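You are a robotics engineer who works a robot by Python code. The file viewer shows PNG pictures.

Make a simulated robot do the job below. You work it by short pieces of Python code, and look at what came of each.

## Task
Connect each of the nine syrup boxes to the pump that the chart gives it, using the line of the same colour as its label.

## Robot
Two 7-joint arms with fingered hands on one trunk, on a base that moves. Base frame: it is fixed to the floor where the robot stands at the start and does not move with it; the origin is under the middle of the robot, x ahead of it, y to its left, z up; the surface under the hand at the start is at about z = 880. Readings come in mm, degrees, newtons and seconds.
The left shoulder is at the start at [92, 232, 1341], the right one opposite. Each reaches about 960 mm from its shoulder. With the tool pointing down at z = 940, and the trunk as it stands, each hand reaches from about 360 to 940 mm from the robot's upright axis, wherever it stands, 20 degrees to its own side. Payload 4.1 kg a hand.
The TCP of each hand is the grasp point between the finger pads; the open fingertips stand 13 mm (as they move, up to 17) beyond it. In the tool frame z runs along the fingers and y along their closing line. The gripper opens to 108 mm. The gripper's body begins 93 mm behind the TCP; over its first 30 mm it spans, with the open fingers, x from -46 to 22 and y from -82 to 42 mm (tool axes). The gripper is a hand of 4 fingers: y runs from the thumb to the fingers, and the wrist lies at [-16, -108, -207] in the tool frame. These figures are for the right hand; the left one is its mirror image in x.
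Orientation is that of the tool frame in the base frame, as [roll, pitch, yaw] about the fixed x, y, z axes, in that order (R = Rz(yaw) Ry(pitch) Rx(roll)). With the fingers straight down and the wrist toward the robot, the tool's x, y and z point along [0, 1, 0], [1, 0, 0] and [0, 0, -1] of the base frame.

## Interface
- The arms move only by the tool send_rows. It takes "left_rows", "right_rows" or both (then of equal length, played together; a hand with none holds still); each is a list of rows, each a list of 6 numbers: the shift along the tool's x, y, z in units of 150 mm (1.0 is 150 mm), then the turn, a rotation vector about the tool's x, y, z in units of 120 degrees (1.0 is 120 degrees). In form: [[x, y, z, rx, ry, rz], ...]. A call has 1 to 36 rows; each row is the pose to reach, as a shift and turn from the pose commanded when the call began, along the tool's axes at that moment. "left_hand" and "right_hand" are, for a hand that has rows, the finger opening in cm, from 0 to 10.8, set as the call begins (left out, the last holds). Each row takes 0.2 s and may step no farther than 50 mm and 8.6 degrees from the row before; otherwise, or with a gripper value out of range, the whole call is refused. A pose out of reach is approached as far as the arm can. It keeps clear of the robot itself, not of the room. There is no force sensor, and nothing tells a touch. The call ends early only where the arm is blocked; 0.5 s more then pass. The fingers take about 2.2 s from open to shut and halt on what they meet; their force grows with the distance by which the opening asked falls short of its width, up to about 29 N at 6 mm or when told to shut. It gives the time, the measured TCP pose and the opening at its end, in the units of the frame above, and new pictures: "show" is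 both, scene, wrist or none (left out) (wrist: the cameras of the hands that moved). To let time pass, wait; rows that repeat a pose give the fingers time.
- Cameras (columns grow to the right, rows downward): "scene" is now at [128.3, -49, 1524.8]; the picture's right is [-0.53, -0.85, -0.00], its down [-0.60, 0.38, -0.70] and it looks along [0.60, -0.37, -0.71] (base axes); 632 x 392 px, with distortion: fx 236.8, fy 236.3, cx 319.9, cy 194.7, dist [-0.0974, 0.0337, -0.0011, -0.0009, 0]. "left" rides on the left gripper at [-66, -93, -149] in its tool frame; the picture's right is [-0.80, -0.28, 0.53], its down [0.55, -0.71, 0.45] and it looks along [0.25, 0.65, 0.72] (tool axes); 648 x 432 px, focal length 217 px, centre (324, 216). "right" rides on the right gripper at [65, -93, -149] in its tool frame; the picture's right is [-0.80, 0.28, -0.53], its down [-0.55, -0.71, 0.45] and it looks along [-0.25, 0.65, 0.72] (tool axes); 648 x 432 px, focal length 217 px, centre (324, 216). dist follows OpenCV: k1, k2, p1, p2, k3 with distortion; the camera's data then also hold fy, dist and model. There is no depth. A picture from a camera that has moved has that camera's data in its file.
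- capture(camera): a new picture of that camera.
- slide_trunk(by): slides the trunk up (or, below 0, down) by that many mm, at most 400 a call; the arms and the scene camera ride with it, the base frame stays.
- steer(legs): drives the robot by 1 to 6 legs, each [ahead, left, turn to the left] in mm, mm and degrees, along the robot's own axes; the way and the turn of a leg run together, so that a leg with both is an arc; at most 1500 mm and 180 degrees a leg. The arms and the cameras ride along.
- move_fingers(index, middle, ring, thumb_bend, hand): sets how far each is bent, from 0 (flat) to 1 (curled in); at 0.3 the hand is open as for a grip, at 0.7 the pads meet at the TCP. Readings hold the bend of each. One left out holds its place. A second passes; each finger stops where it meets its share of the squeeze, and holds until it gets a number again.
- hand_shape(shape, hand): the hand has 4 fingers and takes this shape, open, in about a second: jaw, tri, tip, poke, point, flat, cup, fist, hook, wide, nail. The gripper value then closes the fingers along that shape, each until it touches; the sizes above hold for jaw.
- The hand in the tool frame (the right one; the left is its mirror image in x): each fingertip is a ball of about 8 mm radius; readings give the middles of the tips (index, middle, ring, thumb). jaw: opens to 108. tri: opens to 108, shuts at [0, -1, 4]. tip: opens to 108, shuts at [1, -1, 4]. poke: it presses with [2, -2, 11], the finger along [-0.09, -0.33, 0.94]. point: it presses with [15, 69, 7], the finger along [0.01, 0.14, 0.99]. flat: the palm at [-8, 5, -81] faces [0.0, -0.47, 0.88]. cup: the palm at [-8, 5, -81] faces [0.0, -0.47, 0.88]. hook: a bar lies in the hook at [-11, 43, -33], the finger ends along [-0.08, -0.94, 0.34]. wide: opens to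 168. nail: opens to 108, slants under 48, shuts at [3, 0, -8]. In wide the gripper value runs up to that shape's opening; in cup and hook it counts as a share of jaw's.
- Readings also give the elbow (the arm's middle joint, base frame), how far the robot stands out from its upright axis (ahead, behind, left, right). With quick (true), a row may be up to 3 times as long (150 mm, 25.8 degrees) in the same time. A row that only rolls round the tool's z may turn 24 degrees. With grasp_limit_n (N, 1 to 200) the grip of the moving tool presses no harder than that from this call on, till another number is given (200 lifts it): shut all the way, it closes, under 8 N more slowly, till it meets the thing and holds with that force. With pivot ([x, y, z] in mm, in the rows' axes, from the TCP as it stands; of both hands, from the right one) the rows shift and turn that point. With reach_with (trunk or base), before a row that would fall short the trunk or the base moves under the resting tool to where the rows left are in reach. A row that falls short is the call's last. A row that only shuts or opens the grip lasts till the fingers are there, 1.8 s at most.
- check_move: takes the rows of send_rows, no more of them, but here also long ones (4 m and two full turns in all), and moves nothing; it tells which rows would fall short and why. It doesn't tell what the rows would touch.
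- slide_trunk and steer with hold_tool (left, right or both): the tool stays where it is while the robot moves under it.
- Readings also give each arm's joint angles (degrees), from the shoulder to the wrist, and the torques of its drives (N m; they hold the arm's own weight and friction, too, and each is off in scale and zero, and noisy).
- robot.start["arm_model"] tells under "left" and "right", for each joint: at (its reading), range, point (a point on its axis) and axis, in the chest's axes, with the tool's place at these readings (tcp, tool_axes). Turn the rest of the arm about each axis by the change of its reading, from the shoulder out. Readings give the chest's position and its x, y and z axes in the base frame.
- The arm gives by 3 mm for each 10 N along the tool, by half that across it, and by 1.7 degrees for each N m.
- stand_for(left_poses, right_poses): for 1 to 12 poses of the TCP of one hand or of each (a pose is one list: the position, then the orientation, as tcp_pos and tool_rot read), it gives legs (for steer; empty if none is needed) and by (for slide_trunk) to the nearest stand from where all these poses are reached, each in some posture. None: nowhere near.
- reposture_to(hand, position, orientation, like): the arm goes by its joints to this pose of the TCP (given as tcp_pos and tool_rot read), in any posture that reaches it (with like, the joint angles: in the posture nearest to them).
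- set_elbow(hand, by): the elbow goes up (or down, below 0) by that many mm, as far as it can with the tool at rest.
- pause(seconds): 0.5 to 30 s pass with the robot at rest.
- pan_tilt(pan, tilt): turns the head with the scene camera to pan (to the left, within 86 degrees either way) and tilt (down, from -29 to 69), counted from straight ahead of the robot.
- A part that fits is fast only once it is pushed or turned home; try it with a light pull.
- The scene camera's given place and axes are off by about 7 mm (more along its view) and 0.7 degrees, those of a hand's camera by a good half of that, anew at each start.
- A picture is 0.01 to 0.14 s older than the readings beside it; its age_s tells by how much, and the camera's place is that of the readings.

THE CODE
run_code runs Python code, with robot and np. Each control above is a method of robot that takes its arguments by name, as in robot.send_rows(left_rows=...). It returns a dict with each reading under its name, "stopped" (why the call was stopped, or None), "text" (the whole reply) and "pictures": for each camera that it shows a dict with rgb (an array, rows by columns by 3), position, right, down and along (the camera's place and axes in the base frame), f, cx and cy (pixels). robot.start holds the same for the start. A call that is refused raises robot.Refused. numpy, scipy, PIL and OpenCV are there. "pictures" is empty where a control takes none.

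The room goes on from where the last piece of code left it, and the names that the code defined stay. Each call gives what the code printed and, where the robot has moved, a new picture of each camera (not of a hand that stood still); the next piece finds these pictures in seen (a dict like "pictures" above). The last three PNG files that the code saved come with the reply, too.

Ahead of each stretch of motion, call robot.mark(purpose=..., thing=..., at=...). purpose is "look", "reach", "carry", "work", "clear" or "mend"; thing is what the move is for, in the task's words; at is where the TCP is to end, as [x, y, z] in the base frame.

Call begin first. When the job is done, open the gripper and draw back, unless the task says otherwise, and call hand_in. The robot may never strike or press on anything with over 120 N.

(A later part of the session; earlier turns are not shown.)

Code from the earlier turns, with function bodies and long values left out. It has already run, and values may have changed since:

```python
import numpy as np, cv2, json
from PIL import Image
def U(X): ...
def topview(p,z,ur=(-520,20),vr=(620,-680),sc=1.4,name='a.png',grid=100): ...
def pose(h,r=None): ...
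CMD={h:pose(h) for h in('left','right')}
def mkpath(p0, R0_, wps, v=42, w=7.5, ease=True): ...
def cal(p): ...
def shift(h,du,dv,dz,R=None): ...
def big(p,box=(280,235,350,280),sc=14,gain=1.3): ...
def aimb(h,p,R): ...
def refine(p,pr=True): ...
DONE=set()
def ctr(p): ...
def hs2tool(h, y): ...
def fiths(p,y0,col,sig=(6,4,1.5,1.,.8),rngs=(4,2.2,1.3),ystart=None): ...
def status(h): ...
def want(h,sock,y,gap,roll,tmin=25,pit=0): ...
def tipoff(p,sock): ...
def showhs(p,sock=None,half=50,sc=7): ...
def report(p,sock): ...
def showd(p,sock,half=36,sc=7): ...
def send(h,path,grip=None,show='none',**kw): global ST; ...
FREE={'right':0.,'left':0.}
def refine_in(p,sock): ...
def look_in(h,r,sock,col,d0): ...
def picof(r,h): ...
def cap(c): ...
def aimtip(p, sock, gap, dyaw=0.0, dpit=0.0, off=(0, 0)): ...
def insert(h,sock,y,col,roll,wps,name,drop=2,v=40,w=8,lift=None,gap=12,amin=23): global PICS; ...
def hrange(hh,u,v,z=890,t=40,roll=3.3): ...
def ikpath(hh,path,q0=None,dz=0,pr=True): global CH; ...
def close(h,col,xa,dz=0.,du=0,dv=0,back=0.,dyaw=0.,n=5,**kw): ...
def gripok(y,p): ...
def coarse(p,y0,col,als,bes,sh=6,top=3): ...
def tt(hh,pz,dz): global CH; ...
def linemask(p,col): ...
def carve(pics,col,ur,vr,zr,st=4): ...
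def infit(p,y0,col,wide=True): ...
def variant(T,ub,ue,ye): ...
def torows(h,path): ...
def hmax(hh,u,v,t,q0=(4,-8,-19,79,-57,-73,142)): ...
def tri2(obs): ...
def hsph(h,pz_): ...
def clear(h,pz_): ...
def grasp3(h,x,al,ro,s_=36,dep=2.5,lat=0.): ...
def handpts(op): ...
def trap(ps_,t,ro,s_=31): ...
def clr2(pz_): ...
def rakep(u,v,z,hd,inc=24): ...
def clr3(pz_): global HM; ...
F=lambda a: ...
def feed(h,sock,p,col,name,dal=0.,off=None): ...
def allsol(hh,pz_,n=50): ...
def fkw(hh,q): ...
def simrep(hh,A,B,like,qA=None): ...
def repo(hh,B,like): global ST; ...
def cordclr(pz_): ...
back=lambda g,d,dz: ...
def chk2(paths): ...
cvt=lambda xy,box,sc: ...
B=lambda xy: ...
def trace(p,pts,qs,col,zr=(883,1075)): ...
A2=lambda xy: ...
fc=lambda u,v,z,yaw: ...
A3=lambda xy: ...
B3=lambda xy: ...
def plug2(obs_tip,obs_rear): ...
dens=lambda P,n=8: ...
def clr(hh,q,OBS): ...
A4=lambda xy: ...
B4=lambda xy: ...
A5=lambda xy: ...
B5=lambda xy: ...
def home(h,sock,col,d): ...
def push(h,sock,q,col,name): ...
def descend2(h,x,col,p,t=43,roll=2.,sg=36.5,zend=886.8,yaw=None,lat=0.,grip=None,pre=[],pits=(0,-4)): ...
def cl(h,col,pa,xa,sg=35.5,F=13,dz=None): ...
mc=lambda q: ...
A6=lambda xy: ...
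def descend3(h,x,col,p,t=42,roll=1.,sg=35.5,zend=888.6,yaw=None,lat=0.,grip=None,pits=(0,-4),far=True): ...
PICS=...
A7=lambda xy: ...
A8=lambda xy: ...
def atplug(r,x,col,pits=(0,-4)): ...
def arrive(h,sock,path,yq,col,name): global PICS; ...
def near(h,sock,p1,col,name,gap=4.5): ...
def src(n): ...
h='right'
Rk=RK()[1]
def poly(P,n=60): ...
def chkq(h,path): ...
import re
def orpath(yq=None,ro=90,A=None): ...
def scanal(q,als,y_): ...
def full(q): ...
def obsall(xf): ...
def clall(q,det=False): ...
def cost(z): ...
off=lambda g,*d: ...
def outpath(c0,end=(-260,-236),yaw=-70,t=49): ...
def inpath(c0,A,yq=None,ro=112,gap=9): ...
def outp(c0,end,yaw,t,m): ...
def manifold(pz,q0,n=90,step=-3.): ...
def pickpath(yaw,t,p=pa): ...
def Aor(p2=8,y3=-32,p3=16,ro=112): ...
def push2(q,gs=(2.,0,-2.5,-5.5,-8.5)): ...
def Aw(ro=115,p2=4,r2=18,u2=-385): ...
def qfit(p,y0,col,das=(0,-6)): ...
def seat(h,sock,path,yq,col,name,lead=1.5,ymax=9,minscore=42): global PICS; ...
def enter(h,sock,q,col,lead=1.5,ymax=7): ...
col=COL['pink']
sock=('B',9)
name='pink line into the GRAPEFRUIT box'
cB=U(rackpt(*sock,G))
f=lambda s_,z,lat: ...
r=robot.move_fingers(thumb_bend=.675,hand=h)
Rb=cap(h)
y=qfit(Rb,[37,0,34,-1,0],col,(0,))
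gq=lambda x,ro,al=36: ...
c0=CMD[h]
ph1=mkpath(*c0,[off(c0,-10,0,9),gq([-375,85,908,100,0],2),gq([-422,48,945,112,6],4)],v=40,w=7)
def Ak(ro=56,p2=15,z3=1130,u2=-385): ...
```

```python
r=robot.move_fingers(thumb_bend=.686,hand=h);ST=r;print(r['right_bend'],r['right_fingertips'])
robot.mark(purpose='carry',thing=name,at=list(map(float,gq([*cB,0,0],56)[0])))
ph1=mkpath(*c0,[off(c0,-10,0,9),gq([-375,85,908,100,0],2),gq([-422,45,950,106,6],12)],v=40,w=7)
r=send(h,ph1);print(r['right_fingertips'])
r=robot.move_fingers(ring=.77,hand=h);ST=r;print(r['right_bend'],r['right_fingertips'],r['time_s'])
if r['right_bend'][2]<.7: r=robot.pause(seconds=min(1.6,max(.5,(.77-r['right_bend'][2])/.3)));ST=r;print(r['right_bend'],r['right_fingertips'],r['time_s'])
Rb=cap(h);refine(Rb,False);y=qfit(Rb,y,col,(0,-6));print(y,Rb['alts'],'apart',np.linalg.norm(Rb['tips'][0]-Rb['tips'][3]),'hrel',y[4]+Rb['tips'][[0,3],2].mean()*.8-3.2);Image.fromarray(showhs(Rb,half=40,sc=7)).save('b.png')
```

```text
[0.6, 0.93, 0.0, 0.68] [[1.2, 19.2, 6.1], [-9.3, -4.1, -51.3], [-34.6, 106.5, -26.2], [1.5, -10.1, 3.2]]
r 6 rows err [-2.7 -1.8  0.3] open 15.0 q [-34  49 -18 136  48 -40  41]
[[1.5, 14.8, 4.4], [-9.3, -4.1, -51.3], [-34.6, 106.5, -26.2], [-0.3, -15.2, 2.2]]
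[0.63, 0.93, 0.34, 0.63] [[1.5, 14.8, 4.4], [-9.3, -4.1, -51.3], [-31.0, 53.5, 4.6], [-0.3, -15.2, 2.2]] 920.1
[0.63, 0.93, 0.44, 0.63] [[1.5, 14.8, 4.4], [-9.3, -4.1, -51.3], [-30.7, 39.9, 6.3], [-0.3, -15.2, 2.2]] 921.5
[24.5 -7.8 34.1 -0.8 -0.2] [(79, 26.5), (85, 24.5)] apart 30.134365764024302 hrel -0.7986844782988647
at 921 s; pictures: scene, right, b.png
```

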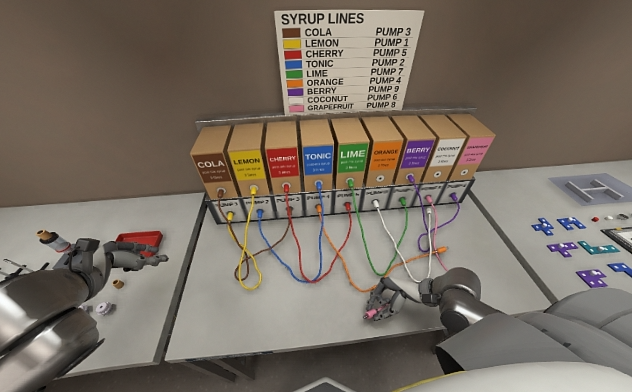

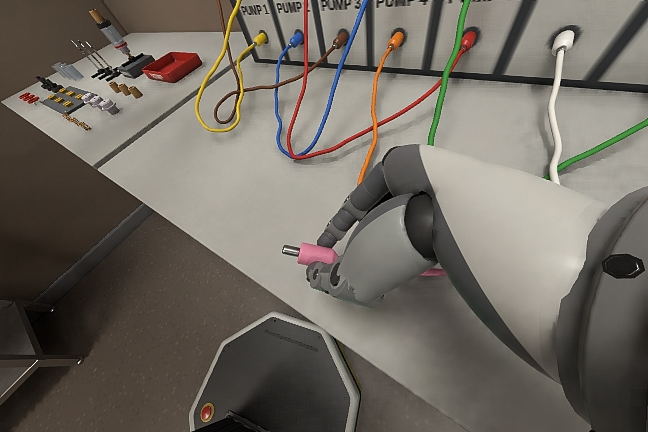

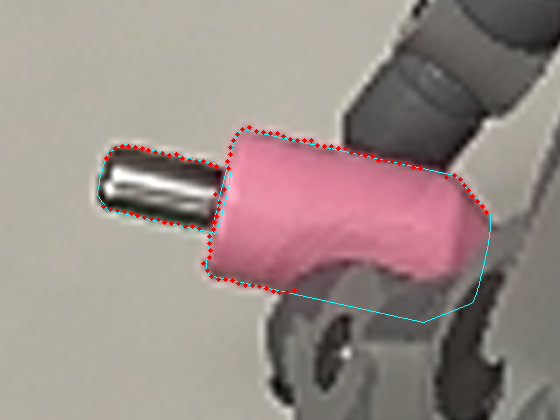

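```python
path=mkpath(*CMD[h],[gq([-398,52,926,106,0],6,32)],v=25)
r=send(h,path,show='both');print(r['right_bend'],r['right_fingertips'],r['time_s'],r['right_joint torques'])
Rb=picof(r,h);refine(Rb,False);y=qfit(Rb,y,col,(0,-6));print(y,Rb['alts'],'apart',np.linalg.norm(Rb['tips'][0]-Rb['tips'][3]));Image.fromarray(showhs(Rb,half=40,sc=7)).save('b.png')
ps=r['pictures']['scene'];Image.fromarray(big(ps,(340,260,460,340),10,1.1)).save('a.png')
```

```text
r 4 rows err [-2.2 -2.7  0.8] open 15.0 q [-31  42 -20 134  31 -45  40]
[0.63, 0.93, 0.44, 0.63] [[1.5, 14.8, 4.4], [-9.3, -4.1, -51.3], [-30.7, 39.9, 6.3], [-0.3, -15.2, 2.2]] 922.5 [-2.28, 6.44, 2.23, 8.0, -0.43, 0.96, 0.12]
[24.  -7.5 34.3 -0.7 -0.3] [(86, 24.0), (81, 17.6)] apart 30.134365764024302
at 923 s; pictures: scene, right, b.png, a.png
```

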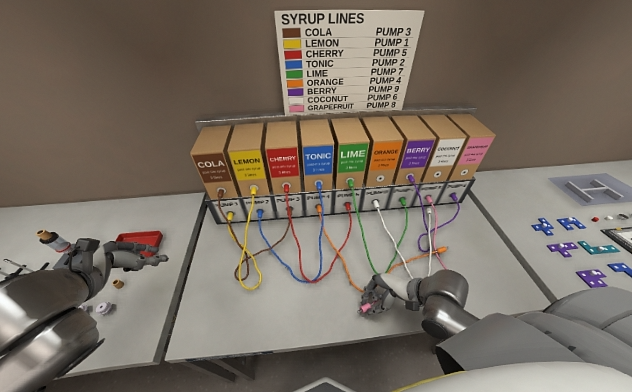

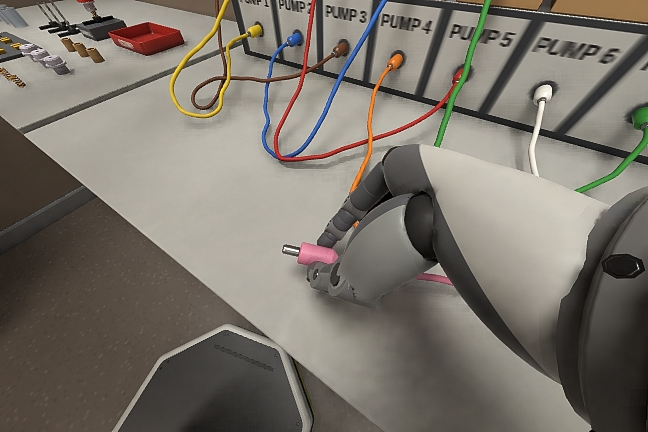

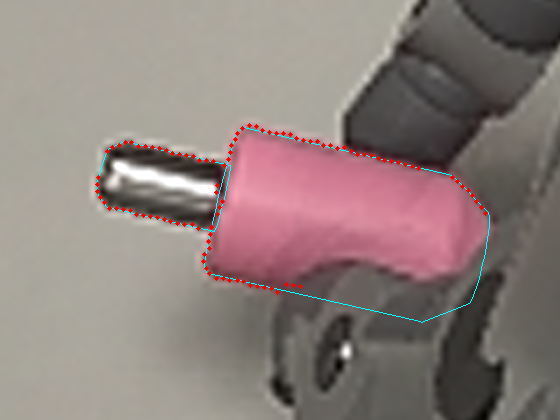

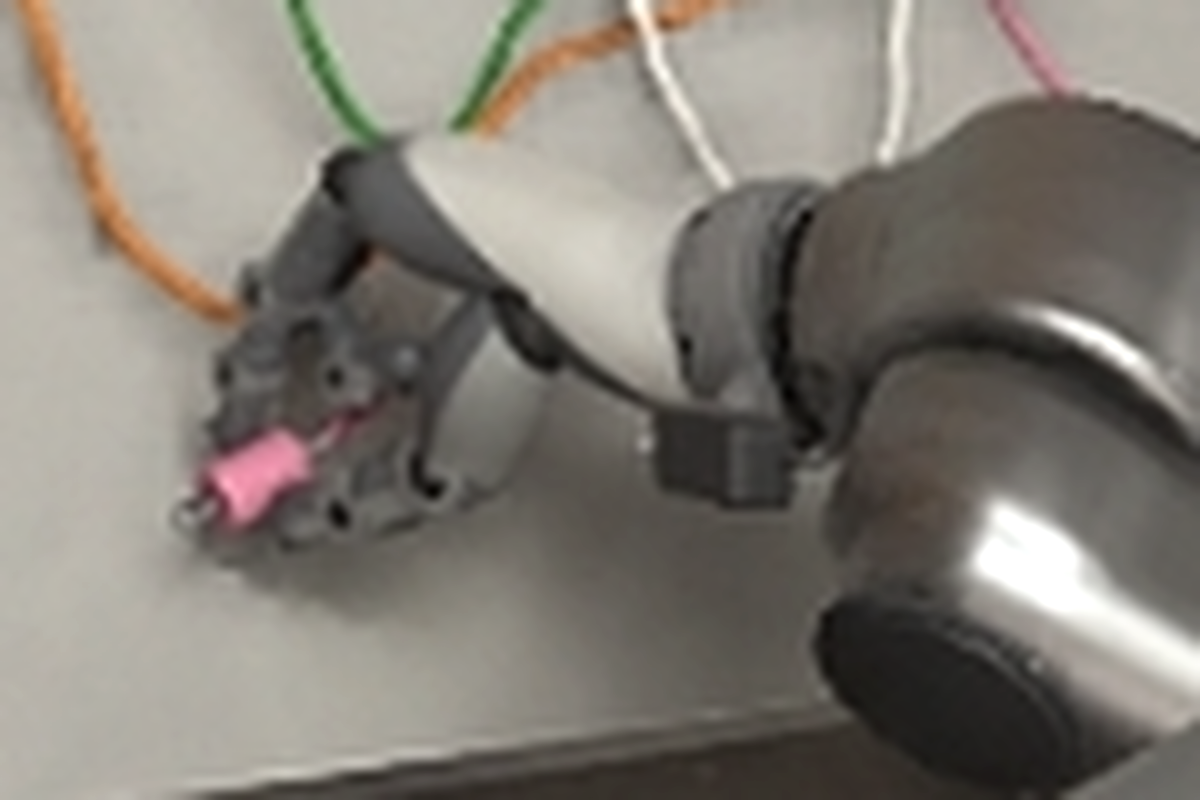

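```python
ps=cap('scene');pr=cap('right')
Image.fromarray(cv2.resize(ps['rgb'],None,fx=2,fy=2,interpolation=cv2.INTER_CUBIC)).save('a.png')
Image.fromarray(cv2.resize(pr['rgb'],None,fx=2,fy=2,interpolation=cv2.INTER_CUBIC)).save('b.png')
topview(cal(ps),886,ur=(-520,20),vr=(300,-600),sc=1.4,name='c.png')
print(ST['time_s'])
```

```text
922.5
at 923 s; pictures: a.png, b.png, c.png
```

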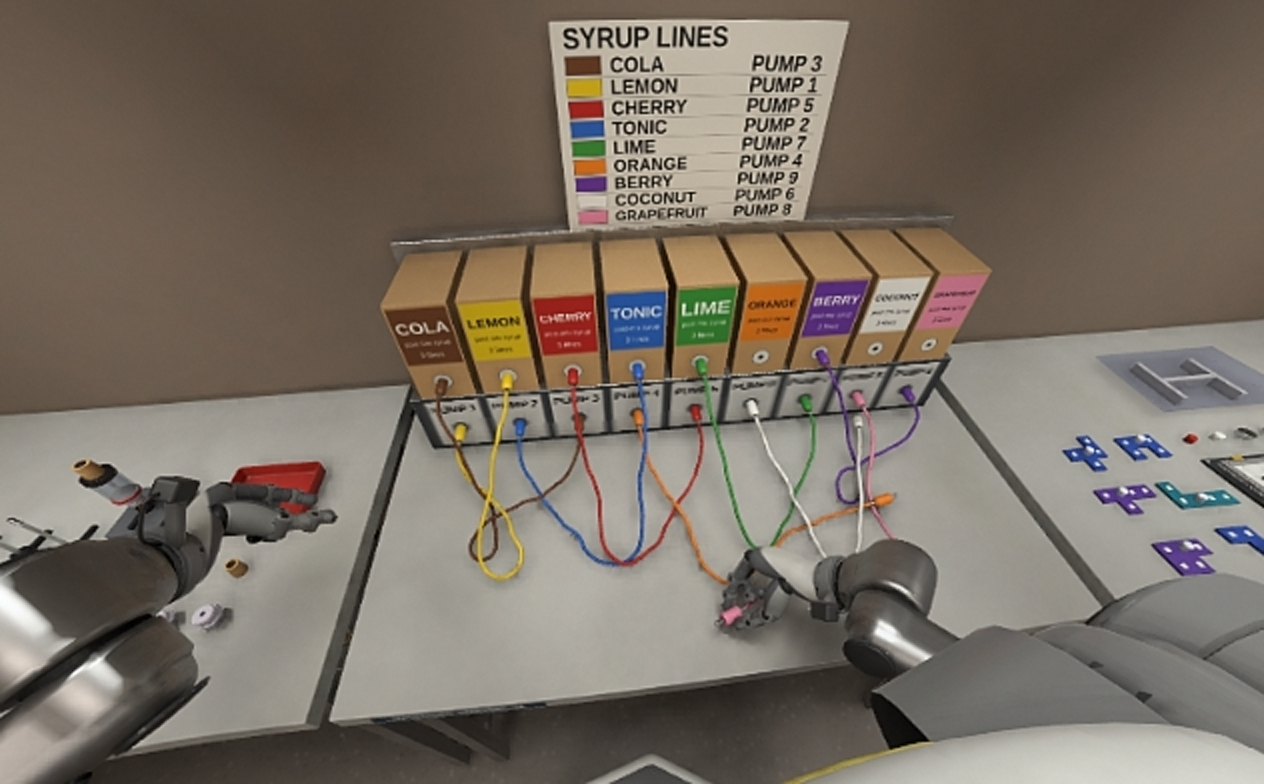

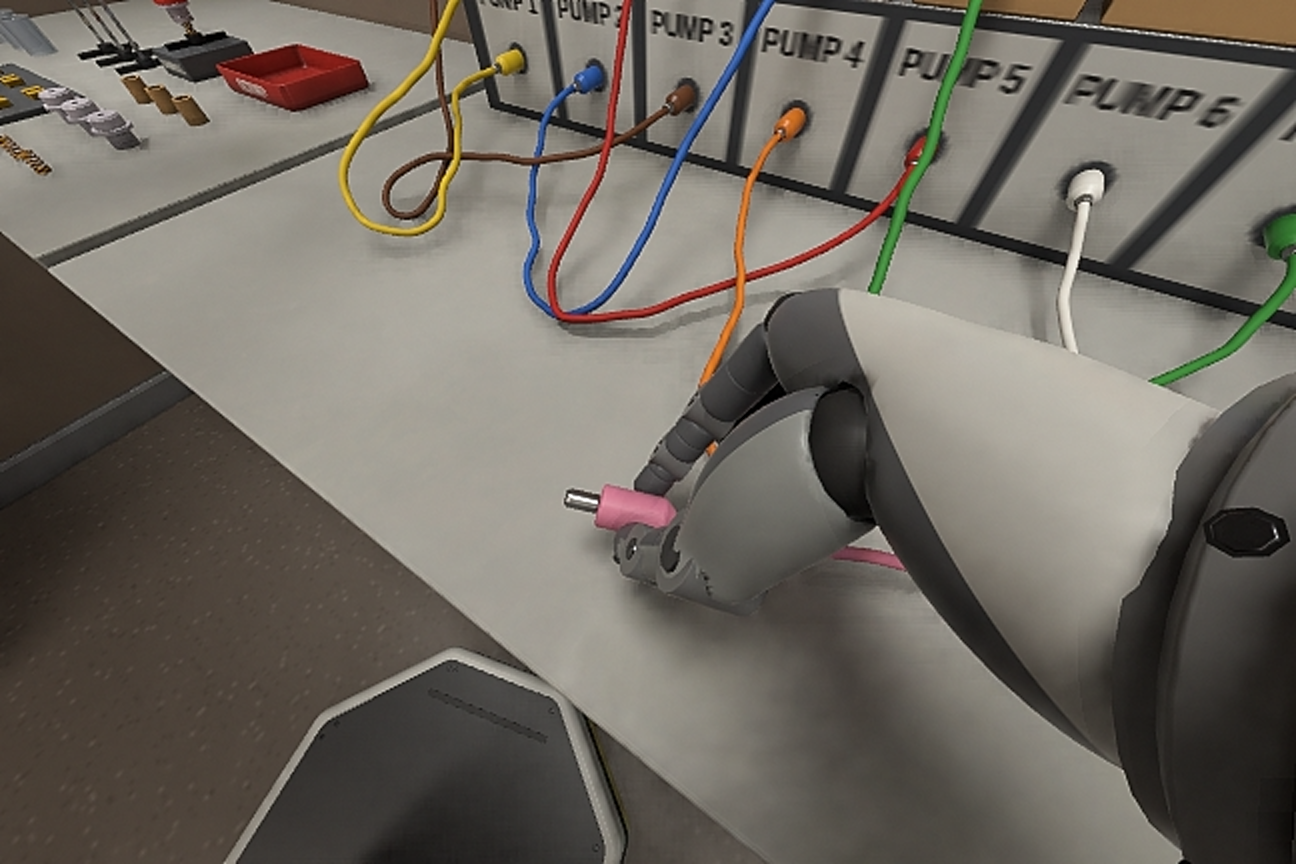

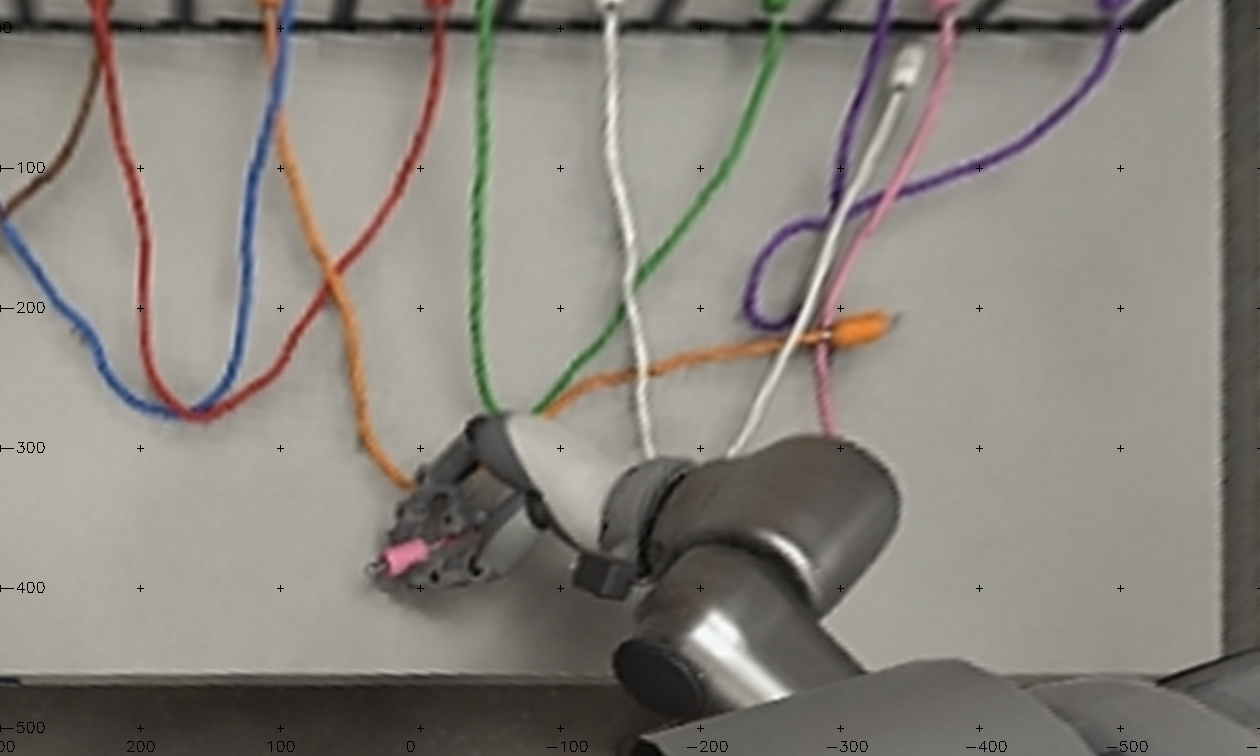

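```python
robot.mark(purpose='carry',thing=name,at=list(map(float,pose(h)[0])))
r=robot.move_fingers(ring=.77,hand='right');ST=r
print(r['right_bend'],r['right_fingertips'],r['time_s'])
p=cap('right');print(ST['time_s']);refine(p,False);qfit(p,y,col,(0,8));print(p['y'],p['alts'])
Image.fromarray(showhs(p,half=50,sc=7)).save('b.png')
```

```text
[0.63, 0.93, 0.72, 0.63] [[1.5, 14.8, 4.4], [-9.3, -4.1, -51.3], [-27.2, 3.4, -4.3], [-0.3, -15.2, 2.2]] 923.5
923.5
[14.  -2.9 33.1 -0.2 -0. ] [(41, 14.0), (17, 41.1)]
at 924 s; pictures: scene, b.png
```

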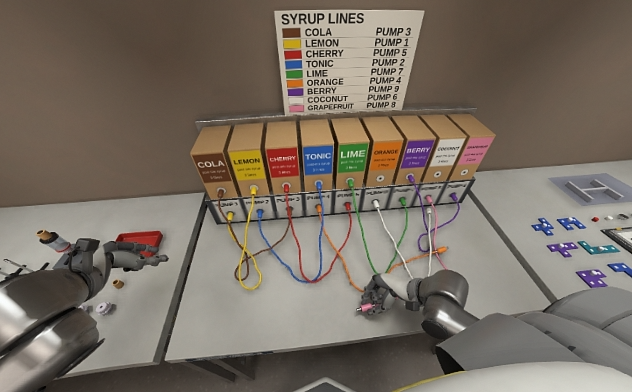

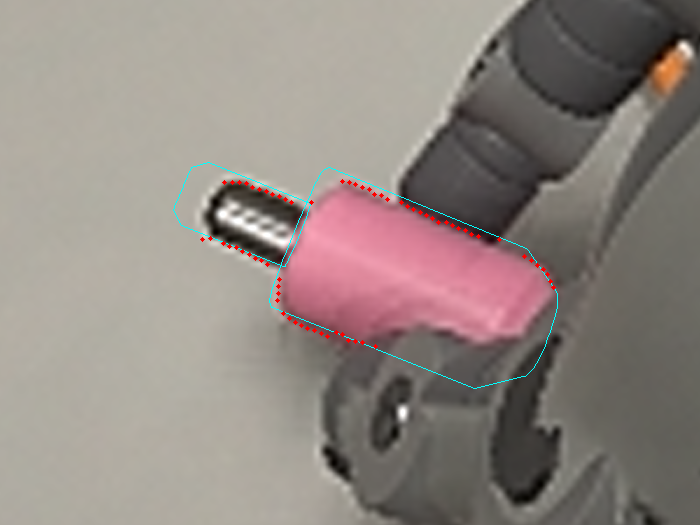

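```python
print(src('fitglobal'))
c_=robot.capture(camera='right');print(c_.keys());print(c_['text'][:600])
p=cap('right');refine(p,False)
out=[]
for al in (20,28,36,44):
    for be in (-8,0,8,16):
        qq=dict(p);fiths(qq,np.array([al,be,34,-.7,0]),col,[5,4,2,.45,1.6]);out.append((qq['score'],qq))
out.sort(key=lambda a:-a[0])
for s_,qq in out[:6]: print(round(s_),qq['y'])
Image.fromarray(showhs(out[0][1],half=50,sc=7)).save('b.png')
Image.fromarray(cv2.resize(p['rgb'],None,fx=2,fy=2,interpolation=cv2.INTER_CUBIC)).save('a.png')
ps=cap('scene');Image.fromarray(big(ps,(345,265,425,330),11,1.3)).save('c.png')
```

```text
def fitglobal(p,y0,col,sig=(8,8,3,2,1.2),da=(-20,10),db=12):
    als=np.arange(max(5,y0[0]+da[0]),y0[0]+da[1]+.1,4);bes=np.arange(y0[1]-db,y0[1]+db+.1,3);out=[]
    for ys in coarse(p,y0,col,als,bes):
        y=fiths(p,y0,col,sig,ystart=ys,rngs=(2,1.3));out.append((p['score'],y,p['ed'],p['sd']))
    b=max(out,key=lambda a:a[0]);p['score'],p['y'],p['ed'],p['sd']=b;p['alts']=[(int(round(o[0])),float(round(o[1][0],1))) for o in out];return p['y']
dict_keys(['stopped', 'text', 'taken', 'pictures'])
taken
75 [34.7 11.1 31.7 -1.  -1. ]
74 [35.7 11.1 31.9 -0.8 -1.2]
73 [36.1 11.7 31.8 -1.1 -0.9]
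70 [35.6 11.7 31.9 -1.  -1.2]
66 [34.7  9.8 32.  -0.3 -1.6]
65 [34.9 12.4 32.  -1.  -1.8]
at 924 s; pictures: b.png, a.png, c.png
```

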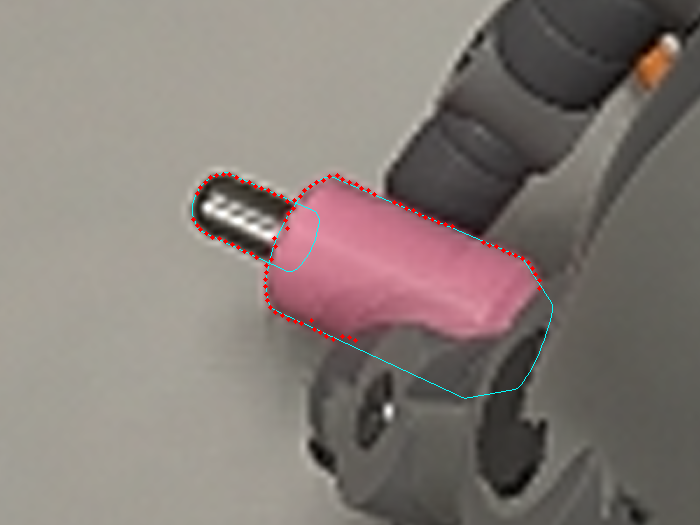

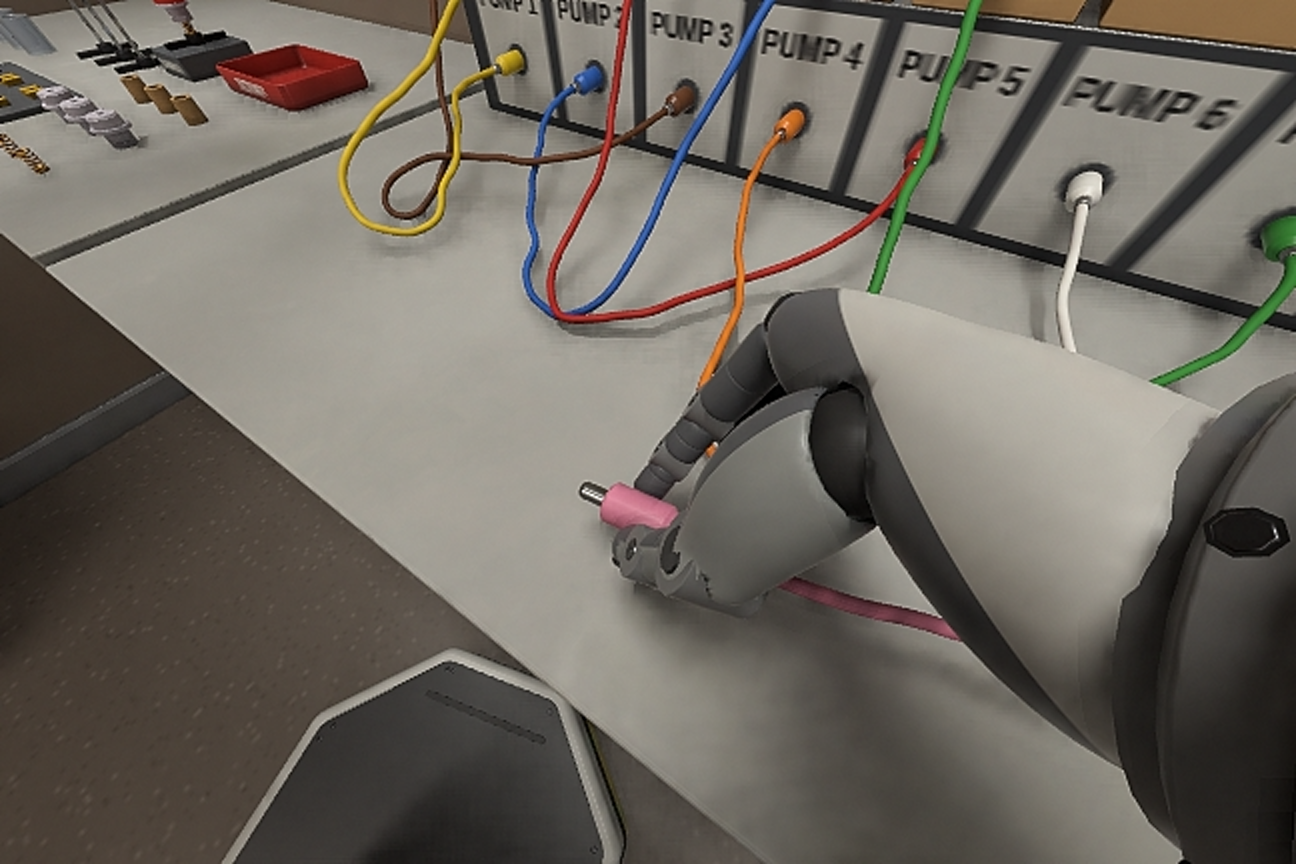

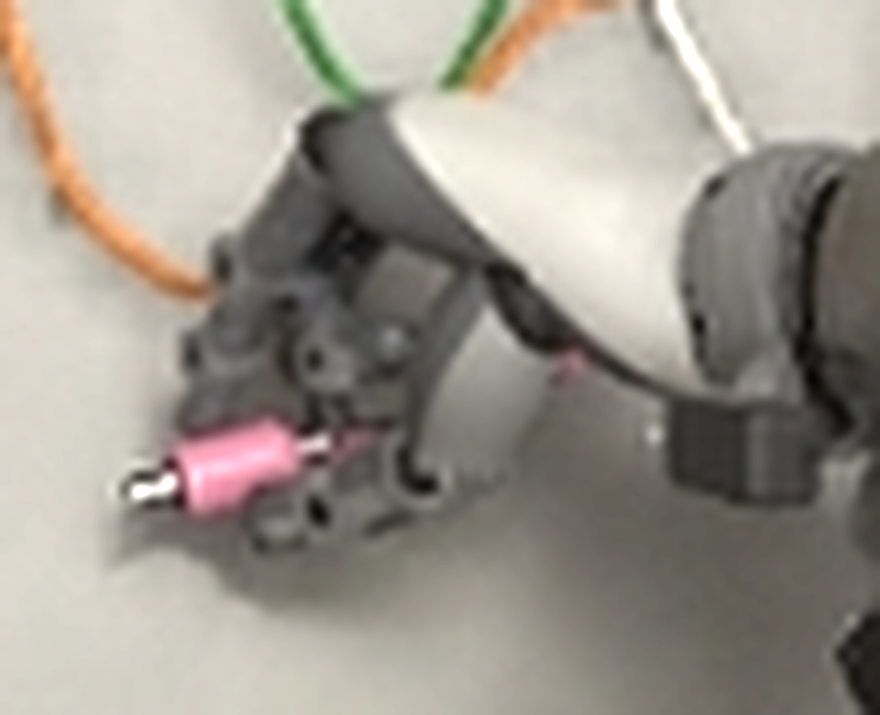

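```python
y=out[0][1]['y']
r=robot.pause(seconds=.5);ST=r
print(r['right_bend'],r['right_fingertips'],r['time_s'])
p=cap('right');refine(p,False);qfit(p,y,col,(0,));print(p['y'],p['alts']);y=p['y']
tp,dd=hs2tool(h,y);rt=np.array(r['right_fingertips'][2]);e=rt-tp;s_=-(e@dd);print('ring along',s_,'offset from axis',e+s_*dd,np.linalg.norm(e+s_*dd))
```

```text
[0.63, 0.93, 0.73, 0.63] [[0.0, 14.2, 4.7], [-9.3, -4.1, -51.3], [-27.7, 0.4, -6.0], [0.9, -16.6, 1.5]] 924.5
[35.8 11.9 31.3 -1.9  0.3] [(80, 35.8)]
ring along 58.53672705521335 offset from axis [-6.2  7.9  5.8] 11.632781890043645
at 924 s; pictures: scene
```

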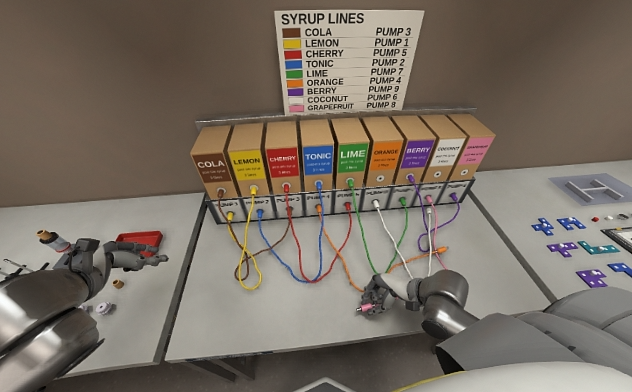

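```python
yq=y.copy()
for ro in (48,56,62):
    path=inpath(CMD[h],Ak(ro),yq,ro,9)
    print(ro,len(path),chkq(h,path),chkq(h,path+[aimb(h,*want(h,sock,yq,-20,ro))])[0],[chkq(h,path+[aimb(h,*want(h,sock,yq+[da,db,0,0,0],-12,ro))])[0] for da,db in ((-6,0),(-6,-8),(0,-8),(0,5))])
    print([round(clall(q)) for q in path]);print(clall(aimb(h,*want(h,sock,yq,-14,ro)),True))
print(U(CMD[h][0]),[np.round(U(q[0])) for q in path[:6]])
```

```text
48 21 (True, 'every row is in reach') True [True, True, True, True]
[46, 71, 96, 116, 134, 149, 162, 175, 188, 200, 208, 207, 199, 192, 189, 177, 138, 98, 58, 35, 25]
{'table': 154, 'rack': 4}
56 21 (True, 'every row is in reach') True [True, True, True, True]
[46, 70, 96, 116, 133, 148, 162, 175, 188, 199, 208, 207, 198, 191, 187, 178, 139, 99, 59, 35, 25]
{'table': 150, 'rack': 4}
62 21 (True, 'every row is in reach') True [True, True, True, True]
[46, 70, 96, 116, 133, 148, 162, 175, 187, 199, 208, 207, 198, 190, 186, 178, 139, 99, 59, 36, 25]
{'table': 144, 'rack': 4}
[-387.6   16.9  929.2] [array([-394.,    8.,  943.]), array([-406.,  -12.,  968.]), array([-413.,  -35.,  994.]), array([-412.,  -59., 1015.]), array([-410.,  -83., 1034.]), array([-406., -109., 1050.])]
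at 924 s; pictures: scene
```

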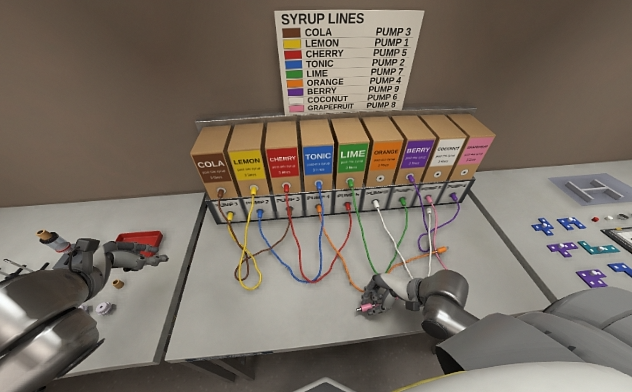

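```python
def mfit(p,y0,col,good=58):
    y0=np.array(y0,float);y0[3]=p['tips'][[0,3],1].mean()-.6;best=None;al=[]
    for da,db in ((0,0),(-5,-5),(0,-9),(-10,0),(5,4),(-12,-12),(0,8),(-20,-6)):
        qq=dict(p);fiths(qq,y0+[da,db,0,0,0],col,[5,4,2,.45,1.6]);al.append((int(qq['score']),round(float(qq['y'][0]),1)))
        if best is None or qq['score']>best['score']:best=qq
        if best['score']>good and len(al)>=2:break
    for k in('y','ed','sd','score'): p[k]=best[k]
    p['alts']=al;return p['y']
def enter2(h,sock,q,col,lead=.5,ymax=7,dep=8.5):
    o,an=tipoff(q,sock);ay=float(np.clip(-an[0]+lead,-ymax,ymax))*(abs(an[0]-lead)>2.5);ap=float(-np.clip(an[1],-4,4)*(abs(an[1])>3))
    f=lambda g,k=1:aimtip(q,sock,g,ay*k,ap*k,(0,0))
    r=send(h,([f(2.6,.6)] if np.hypot(o[1],o[2])>2.5 or abs(ay)>4 else [])+[f(1.8),f(-.5),f(-3),f(-6),f(-dep)],show='wrist');DONE.add(sock);p3,d=look_in(h,r,sock,col,(2,7));print(p3['tips'].tolist())
    return d,p3
def seat2(h,sock,path,yq,col,name,lead=.5,ymax=9,minscore=42):
    global PICS
    robot.mark(purpose='carry',thing=name,at=list(map(float,path[-1][0])))
    r=send(h,path,show='wrist');p1=picof(r,h);refine(p1,False);FREE[h]=((pose(h)[0]-CMD[h][0])@Rk)[0]*.6;mfit(p1,yq,col);PICS=[p1];report(p1,sock);print(r[h+'_bend'],r[h+'_fingertips'])
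    o,an=tipoff(p1,sock)
    if p1['score']<minscore or np.hypot(o[1],o[2])>16 or r['stopped']: return 'fit',p1
    ay=float(np.clip(-an[0]+lead,-ymax,ymax));ap=float(-np.clip(an[1],-6,6)*(abs(an[1])>2.5))
    robot.mark(purpose='work',thing=name,at=list(map(float,aimtip(p1,sock,-14.5,ay,ap)[0])))
    r=send(h,[aimtip(p1,sock,(3.5-o[0])/2,ay*.6,ap*.6,(o[1]*.35,o[2]*.35)),aimtip(p1,sock,3.5,ay,ap)],show='wrist');q=picof(r,h);refine_in(q,sock);mfit(q,p1['y'],col);PICS.append(q);report(q,sock)
    o,an=tipoff(q,sock)
    if q['score']<minscore-6 or np.hypot(o[1],o[2])>7 or r['stopped']: return 'fit2',q
    return enter2(h,sock,q,col,lead)
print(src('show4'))
path=inpath(CMD[h],Ak(56),yq,56,10)
d,p3=seat2(h,sock,path,yq,col,name);print(d)
Image.fromarray(np.hstack([showd(p,sock,sc=6) if p.get('insock') else showhs(p,half=36,sc=6) for p in PICS[:1]])).save('a.png')
Image.fromarray(showhs(PICS[1],half=36,sc=6) if len(PICS)>1 else showhs(PICS[0],half=36,sc=6)).save('b.png')
Image.fromarray(showd(p3,sock,sc=7) if p3.get('insock') else big(p3,(262,232,334,286),7,1.4)).save('c.png')
```

```text
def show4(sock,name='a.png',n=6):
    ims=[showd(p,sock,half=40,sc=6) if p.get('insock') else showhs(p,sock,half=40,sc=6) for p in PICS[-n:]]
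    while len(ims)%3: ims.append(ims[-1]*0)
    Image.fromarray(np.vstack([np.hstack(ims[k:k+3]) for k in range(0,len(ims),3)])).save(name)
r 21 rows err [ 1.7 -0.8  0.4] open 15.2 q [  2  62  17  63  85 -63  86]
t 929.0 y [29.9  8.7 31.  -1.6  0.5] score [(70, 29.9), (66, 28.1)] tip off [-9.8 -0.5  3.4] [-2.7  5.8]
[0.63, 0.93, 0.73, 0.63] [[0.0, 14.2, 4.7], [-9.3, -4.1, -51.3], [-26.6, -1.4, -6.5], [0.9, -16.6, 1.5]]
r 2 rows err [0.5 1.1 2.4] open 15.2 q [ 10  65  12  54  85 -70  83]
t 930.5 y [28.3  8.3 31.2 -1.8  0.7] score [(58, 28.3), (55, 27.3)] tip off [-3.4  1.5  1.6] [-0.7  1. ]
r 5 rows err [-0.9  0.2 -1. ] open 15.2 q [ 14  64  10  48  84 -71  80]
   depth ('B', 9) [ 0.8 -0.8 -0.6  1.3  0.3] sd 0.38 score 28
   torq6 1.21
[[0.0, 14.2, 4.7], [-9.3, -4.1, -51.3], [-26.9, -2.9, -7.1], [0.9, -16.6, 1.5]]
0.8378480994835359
at 932 s; pictures: scene, right, a.png, b.png, c.png
```

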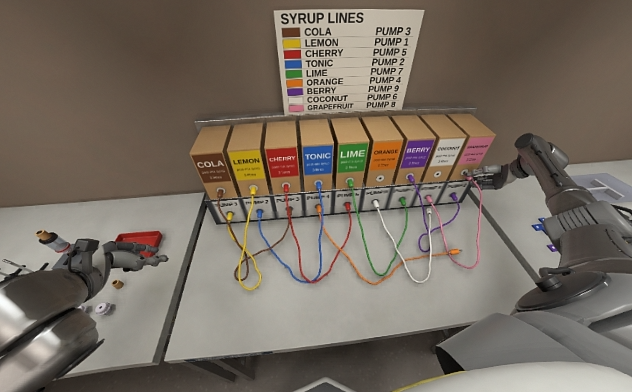

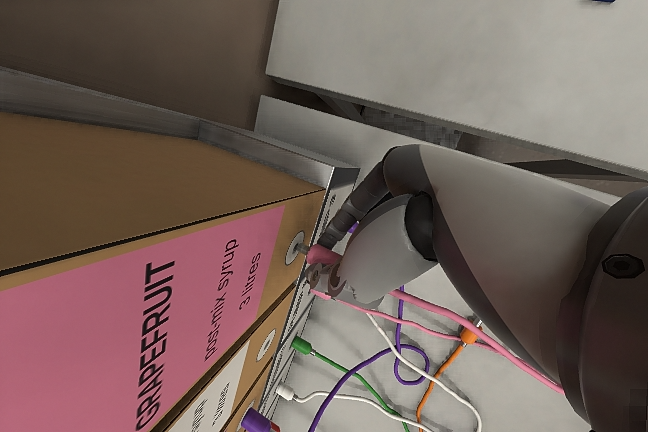

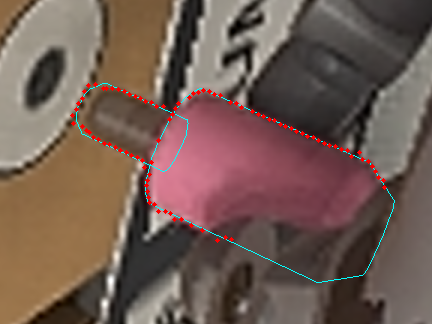

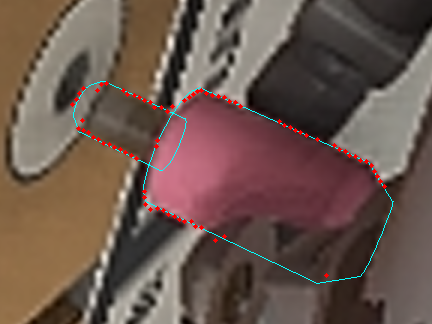

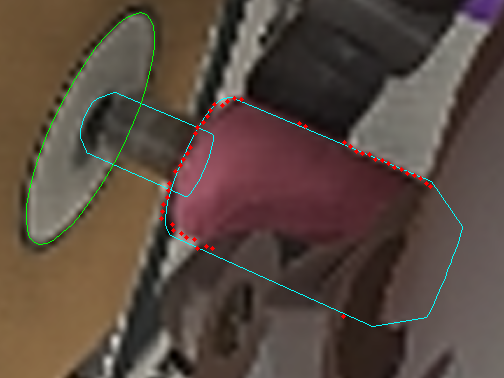

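```python
p=seen['right'];ps=seen['scene']
Image.fromarray(big(p,(280,225,350,280),14,1.9)).save('a.png')
Image.fromarray(big(ps,(450,155,510,200),16,1.3)).save('b.png')
q=dict(p3);fiths(q,np.array([28,5,24,-1.8,.7]),col,[5,4,3,.45,1.6]);print(q['y'],q['score'],tipoff(q,sock))
Image.fromarray(showhs(q,sock,half=30,sc=12)).save('c.png')
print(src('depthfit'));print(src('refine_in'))
```

```text
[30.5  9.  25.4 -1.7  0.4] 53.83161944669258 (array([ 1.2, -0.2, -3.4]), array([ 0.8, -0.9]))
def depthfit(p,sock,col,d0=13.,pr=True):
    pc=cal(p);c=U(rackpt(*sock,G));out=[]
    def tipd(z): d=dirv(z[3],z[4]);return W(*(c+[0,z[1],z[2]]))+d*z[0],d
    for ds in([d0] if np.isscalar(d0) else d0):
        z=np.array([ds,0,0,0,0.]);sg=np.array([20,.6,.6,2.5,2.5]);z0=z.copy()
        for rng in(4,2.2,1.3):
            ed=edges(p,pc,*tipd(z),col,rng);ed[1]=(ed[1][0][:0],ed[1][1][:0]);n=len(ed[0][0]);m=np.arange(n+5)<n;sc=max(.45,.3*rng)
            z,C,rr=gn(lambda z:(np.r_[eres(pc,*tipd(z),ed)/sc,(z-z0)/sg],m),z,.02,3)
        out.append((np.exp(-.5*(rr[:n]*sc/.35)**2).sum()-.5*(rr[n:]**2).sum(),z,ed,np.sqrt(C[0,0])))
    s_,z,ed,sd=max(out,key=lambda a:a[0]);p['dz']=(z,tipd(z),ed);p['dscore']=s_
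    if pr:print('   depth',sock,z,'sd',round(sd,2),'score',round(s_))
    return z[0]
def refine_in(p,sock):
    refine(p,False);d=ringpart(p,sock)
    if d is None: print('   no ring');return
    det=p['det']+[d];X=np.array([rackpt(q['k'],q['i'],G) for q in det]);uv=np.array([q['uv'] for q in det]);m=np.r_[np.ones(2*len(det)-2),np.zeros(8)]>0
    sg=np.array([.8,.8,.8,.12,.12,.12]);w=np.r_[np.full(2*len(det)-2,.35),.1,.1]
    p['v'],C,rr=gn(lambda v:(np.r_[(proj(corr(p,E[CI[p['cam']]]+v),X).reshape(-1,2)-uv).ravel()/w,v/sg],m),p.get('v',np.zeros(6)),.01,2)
at 932 s; pictures: a.png, b.png, c.png
```

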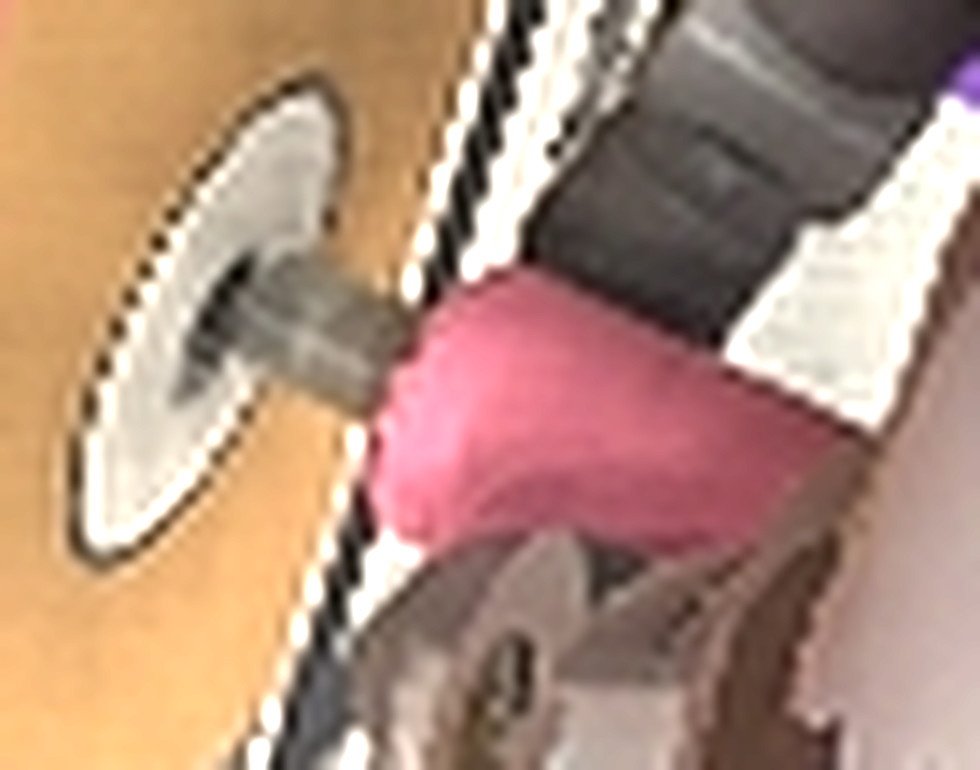

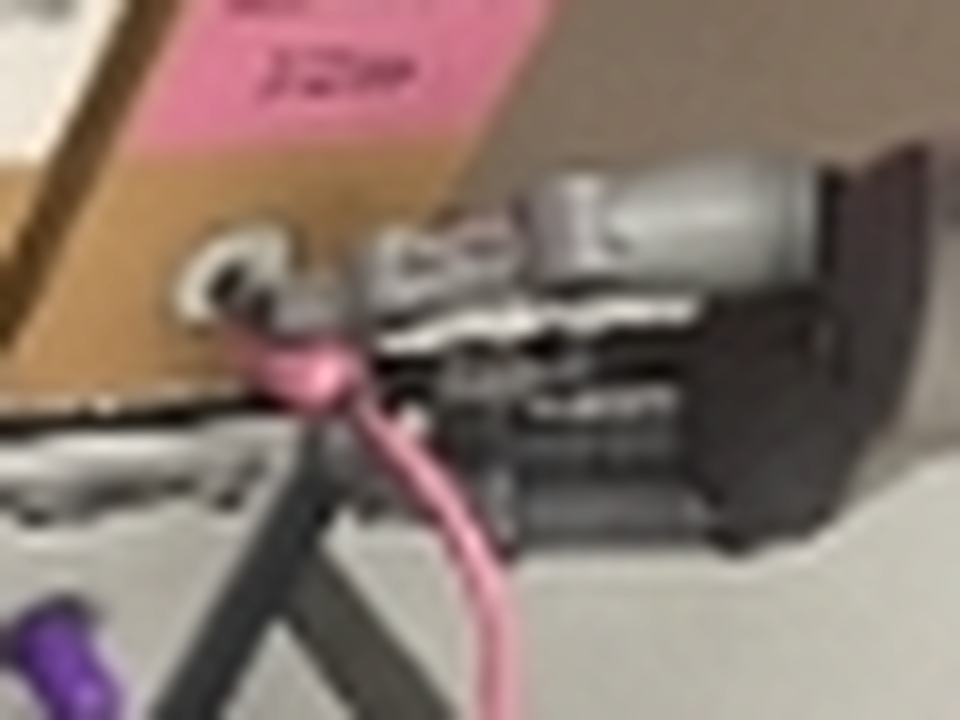

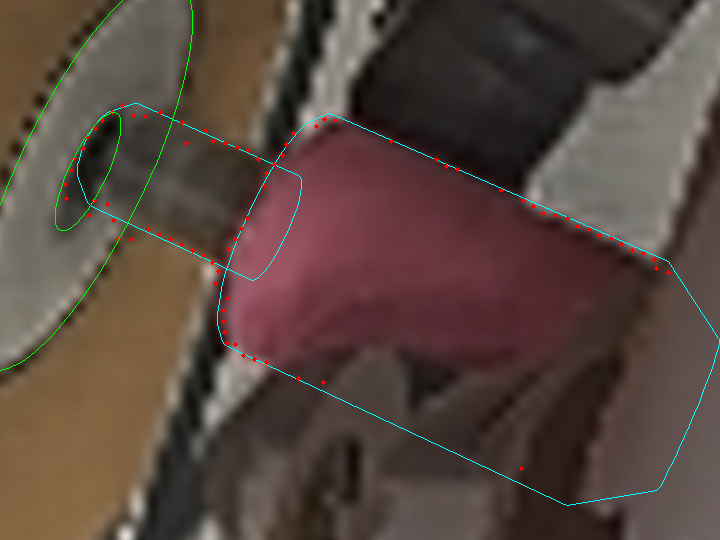

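```python
DONE.discard(sock);yq=q['y'].copy()
robot.mark(purpose='mend',thing=name,at=list(map(float,shift(h,8,1.3,1.7)[0])))
r=send(h,[shift(h,-4,.3,.5),shift(h,-8,1.3,1.7),shift(h,-8,1.3,1.7),shift(h,-6,1.3,1.7),shift(h,-4.2,1.3,1.7)],show='wrist')
q=picof(r,h);refine_in(q,sock);mfit(q,yq,col,50);PICS.append(q);report(q,sock);print(r[h+'_bend'],r[h+'_fingertips'])
Image.fromarray(showhs(q,sock,half=30,sc=12)).save('c.png');Image.fromarray(big(q,(275,222,345,277),14,1.9)).save('a.png')
```

```text
r 5 rows err [-0.7 -0.6  2.9] open 15.3 q [ 12  65  11  51  84 -71  81]
t 933.7 y [22.8  4.8 26.5 -1.5  1.6] score [(57, 24.5), (57, 22.8)] tip off [-1.1 -3.   4.7] [-3.4  7. ]
[0.63, 0.93, 0.74, 0.63] [[0.0, 14.2, 4.7], [-9.3, -4.1, -51.3], [-27.3, -2.0, -7.3], [0.9, -16.6, 1.5]]
at 934 s; pictures: scene, right, c.png, a.png
```

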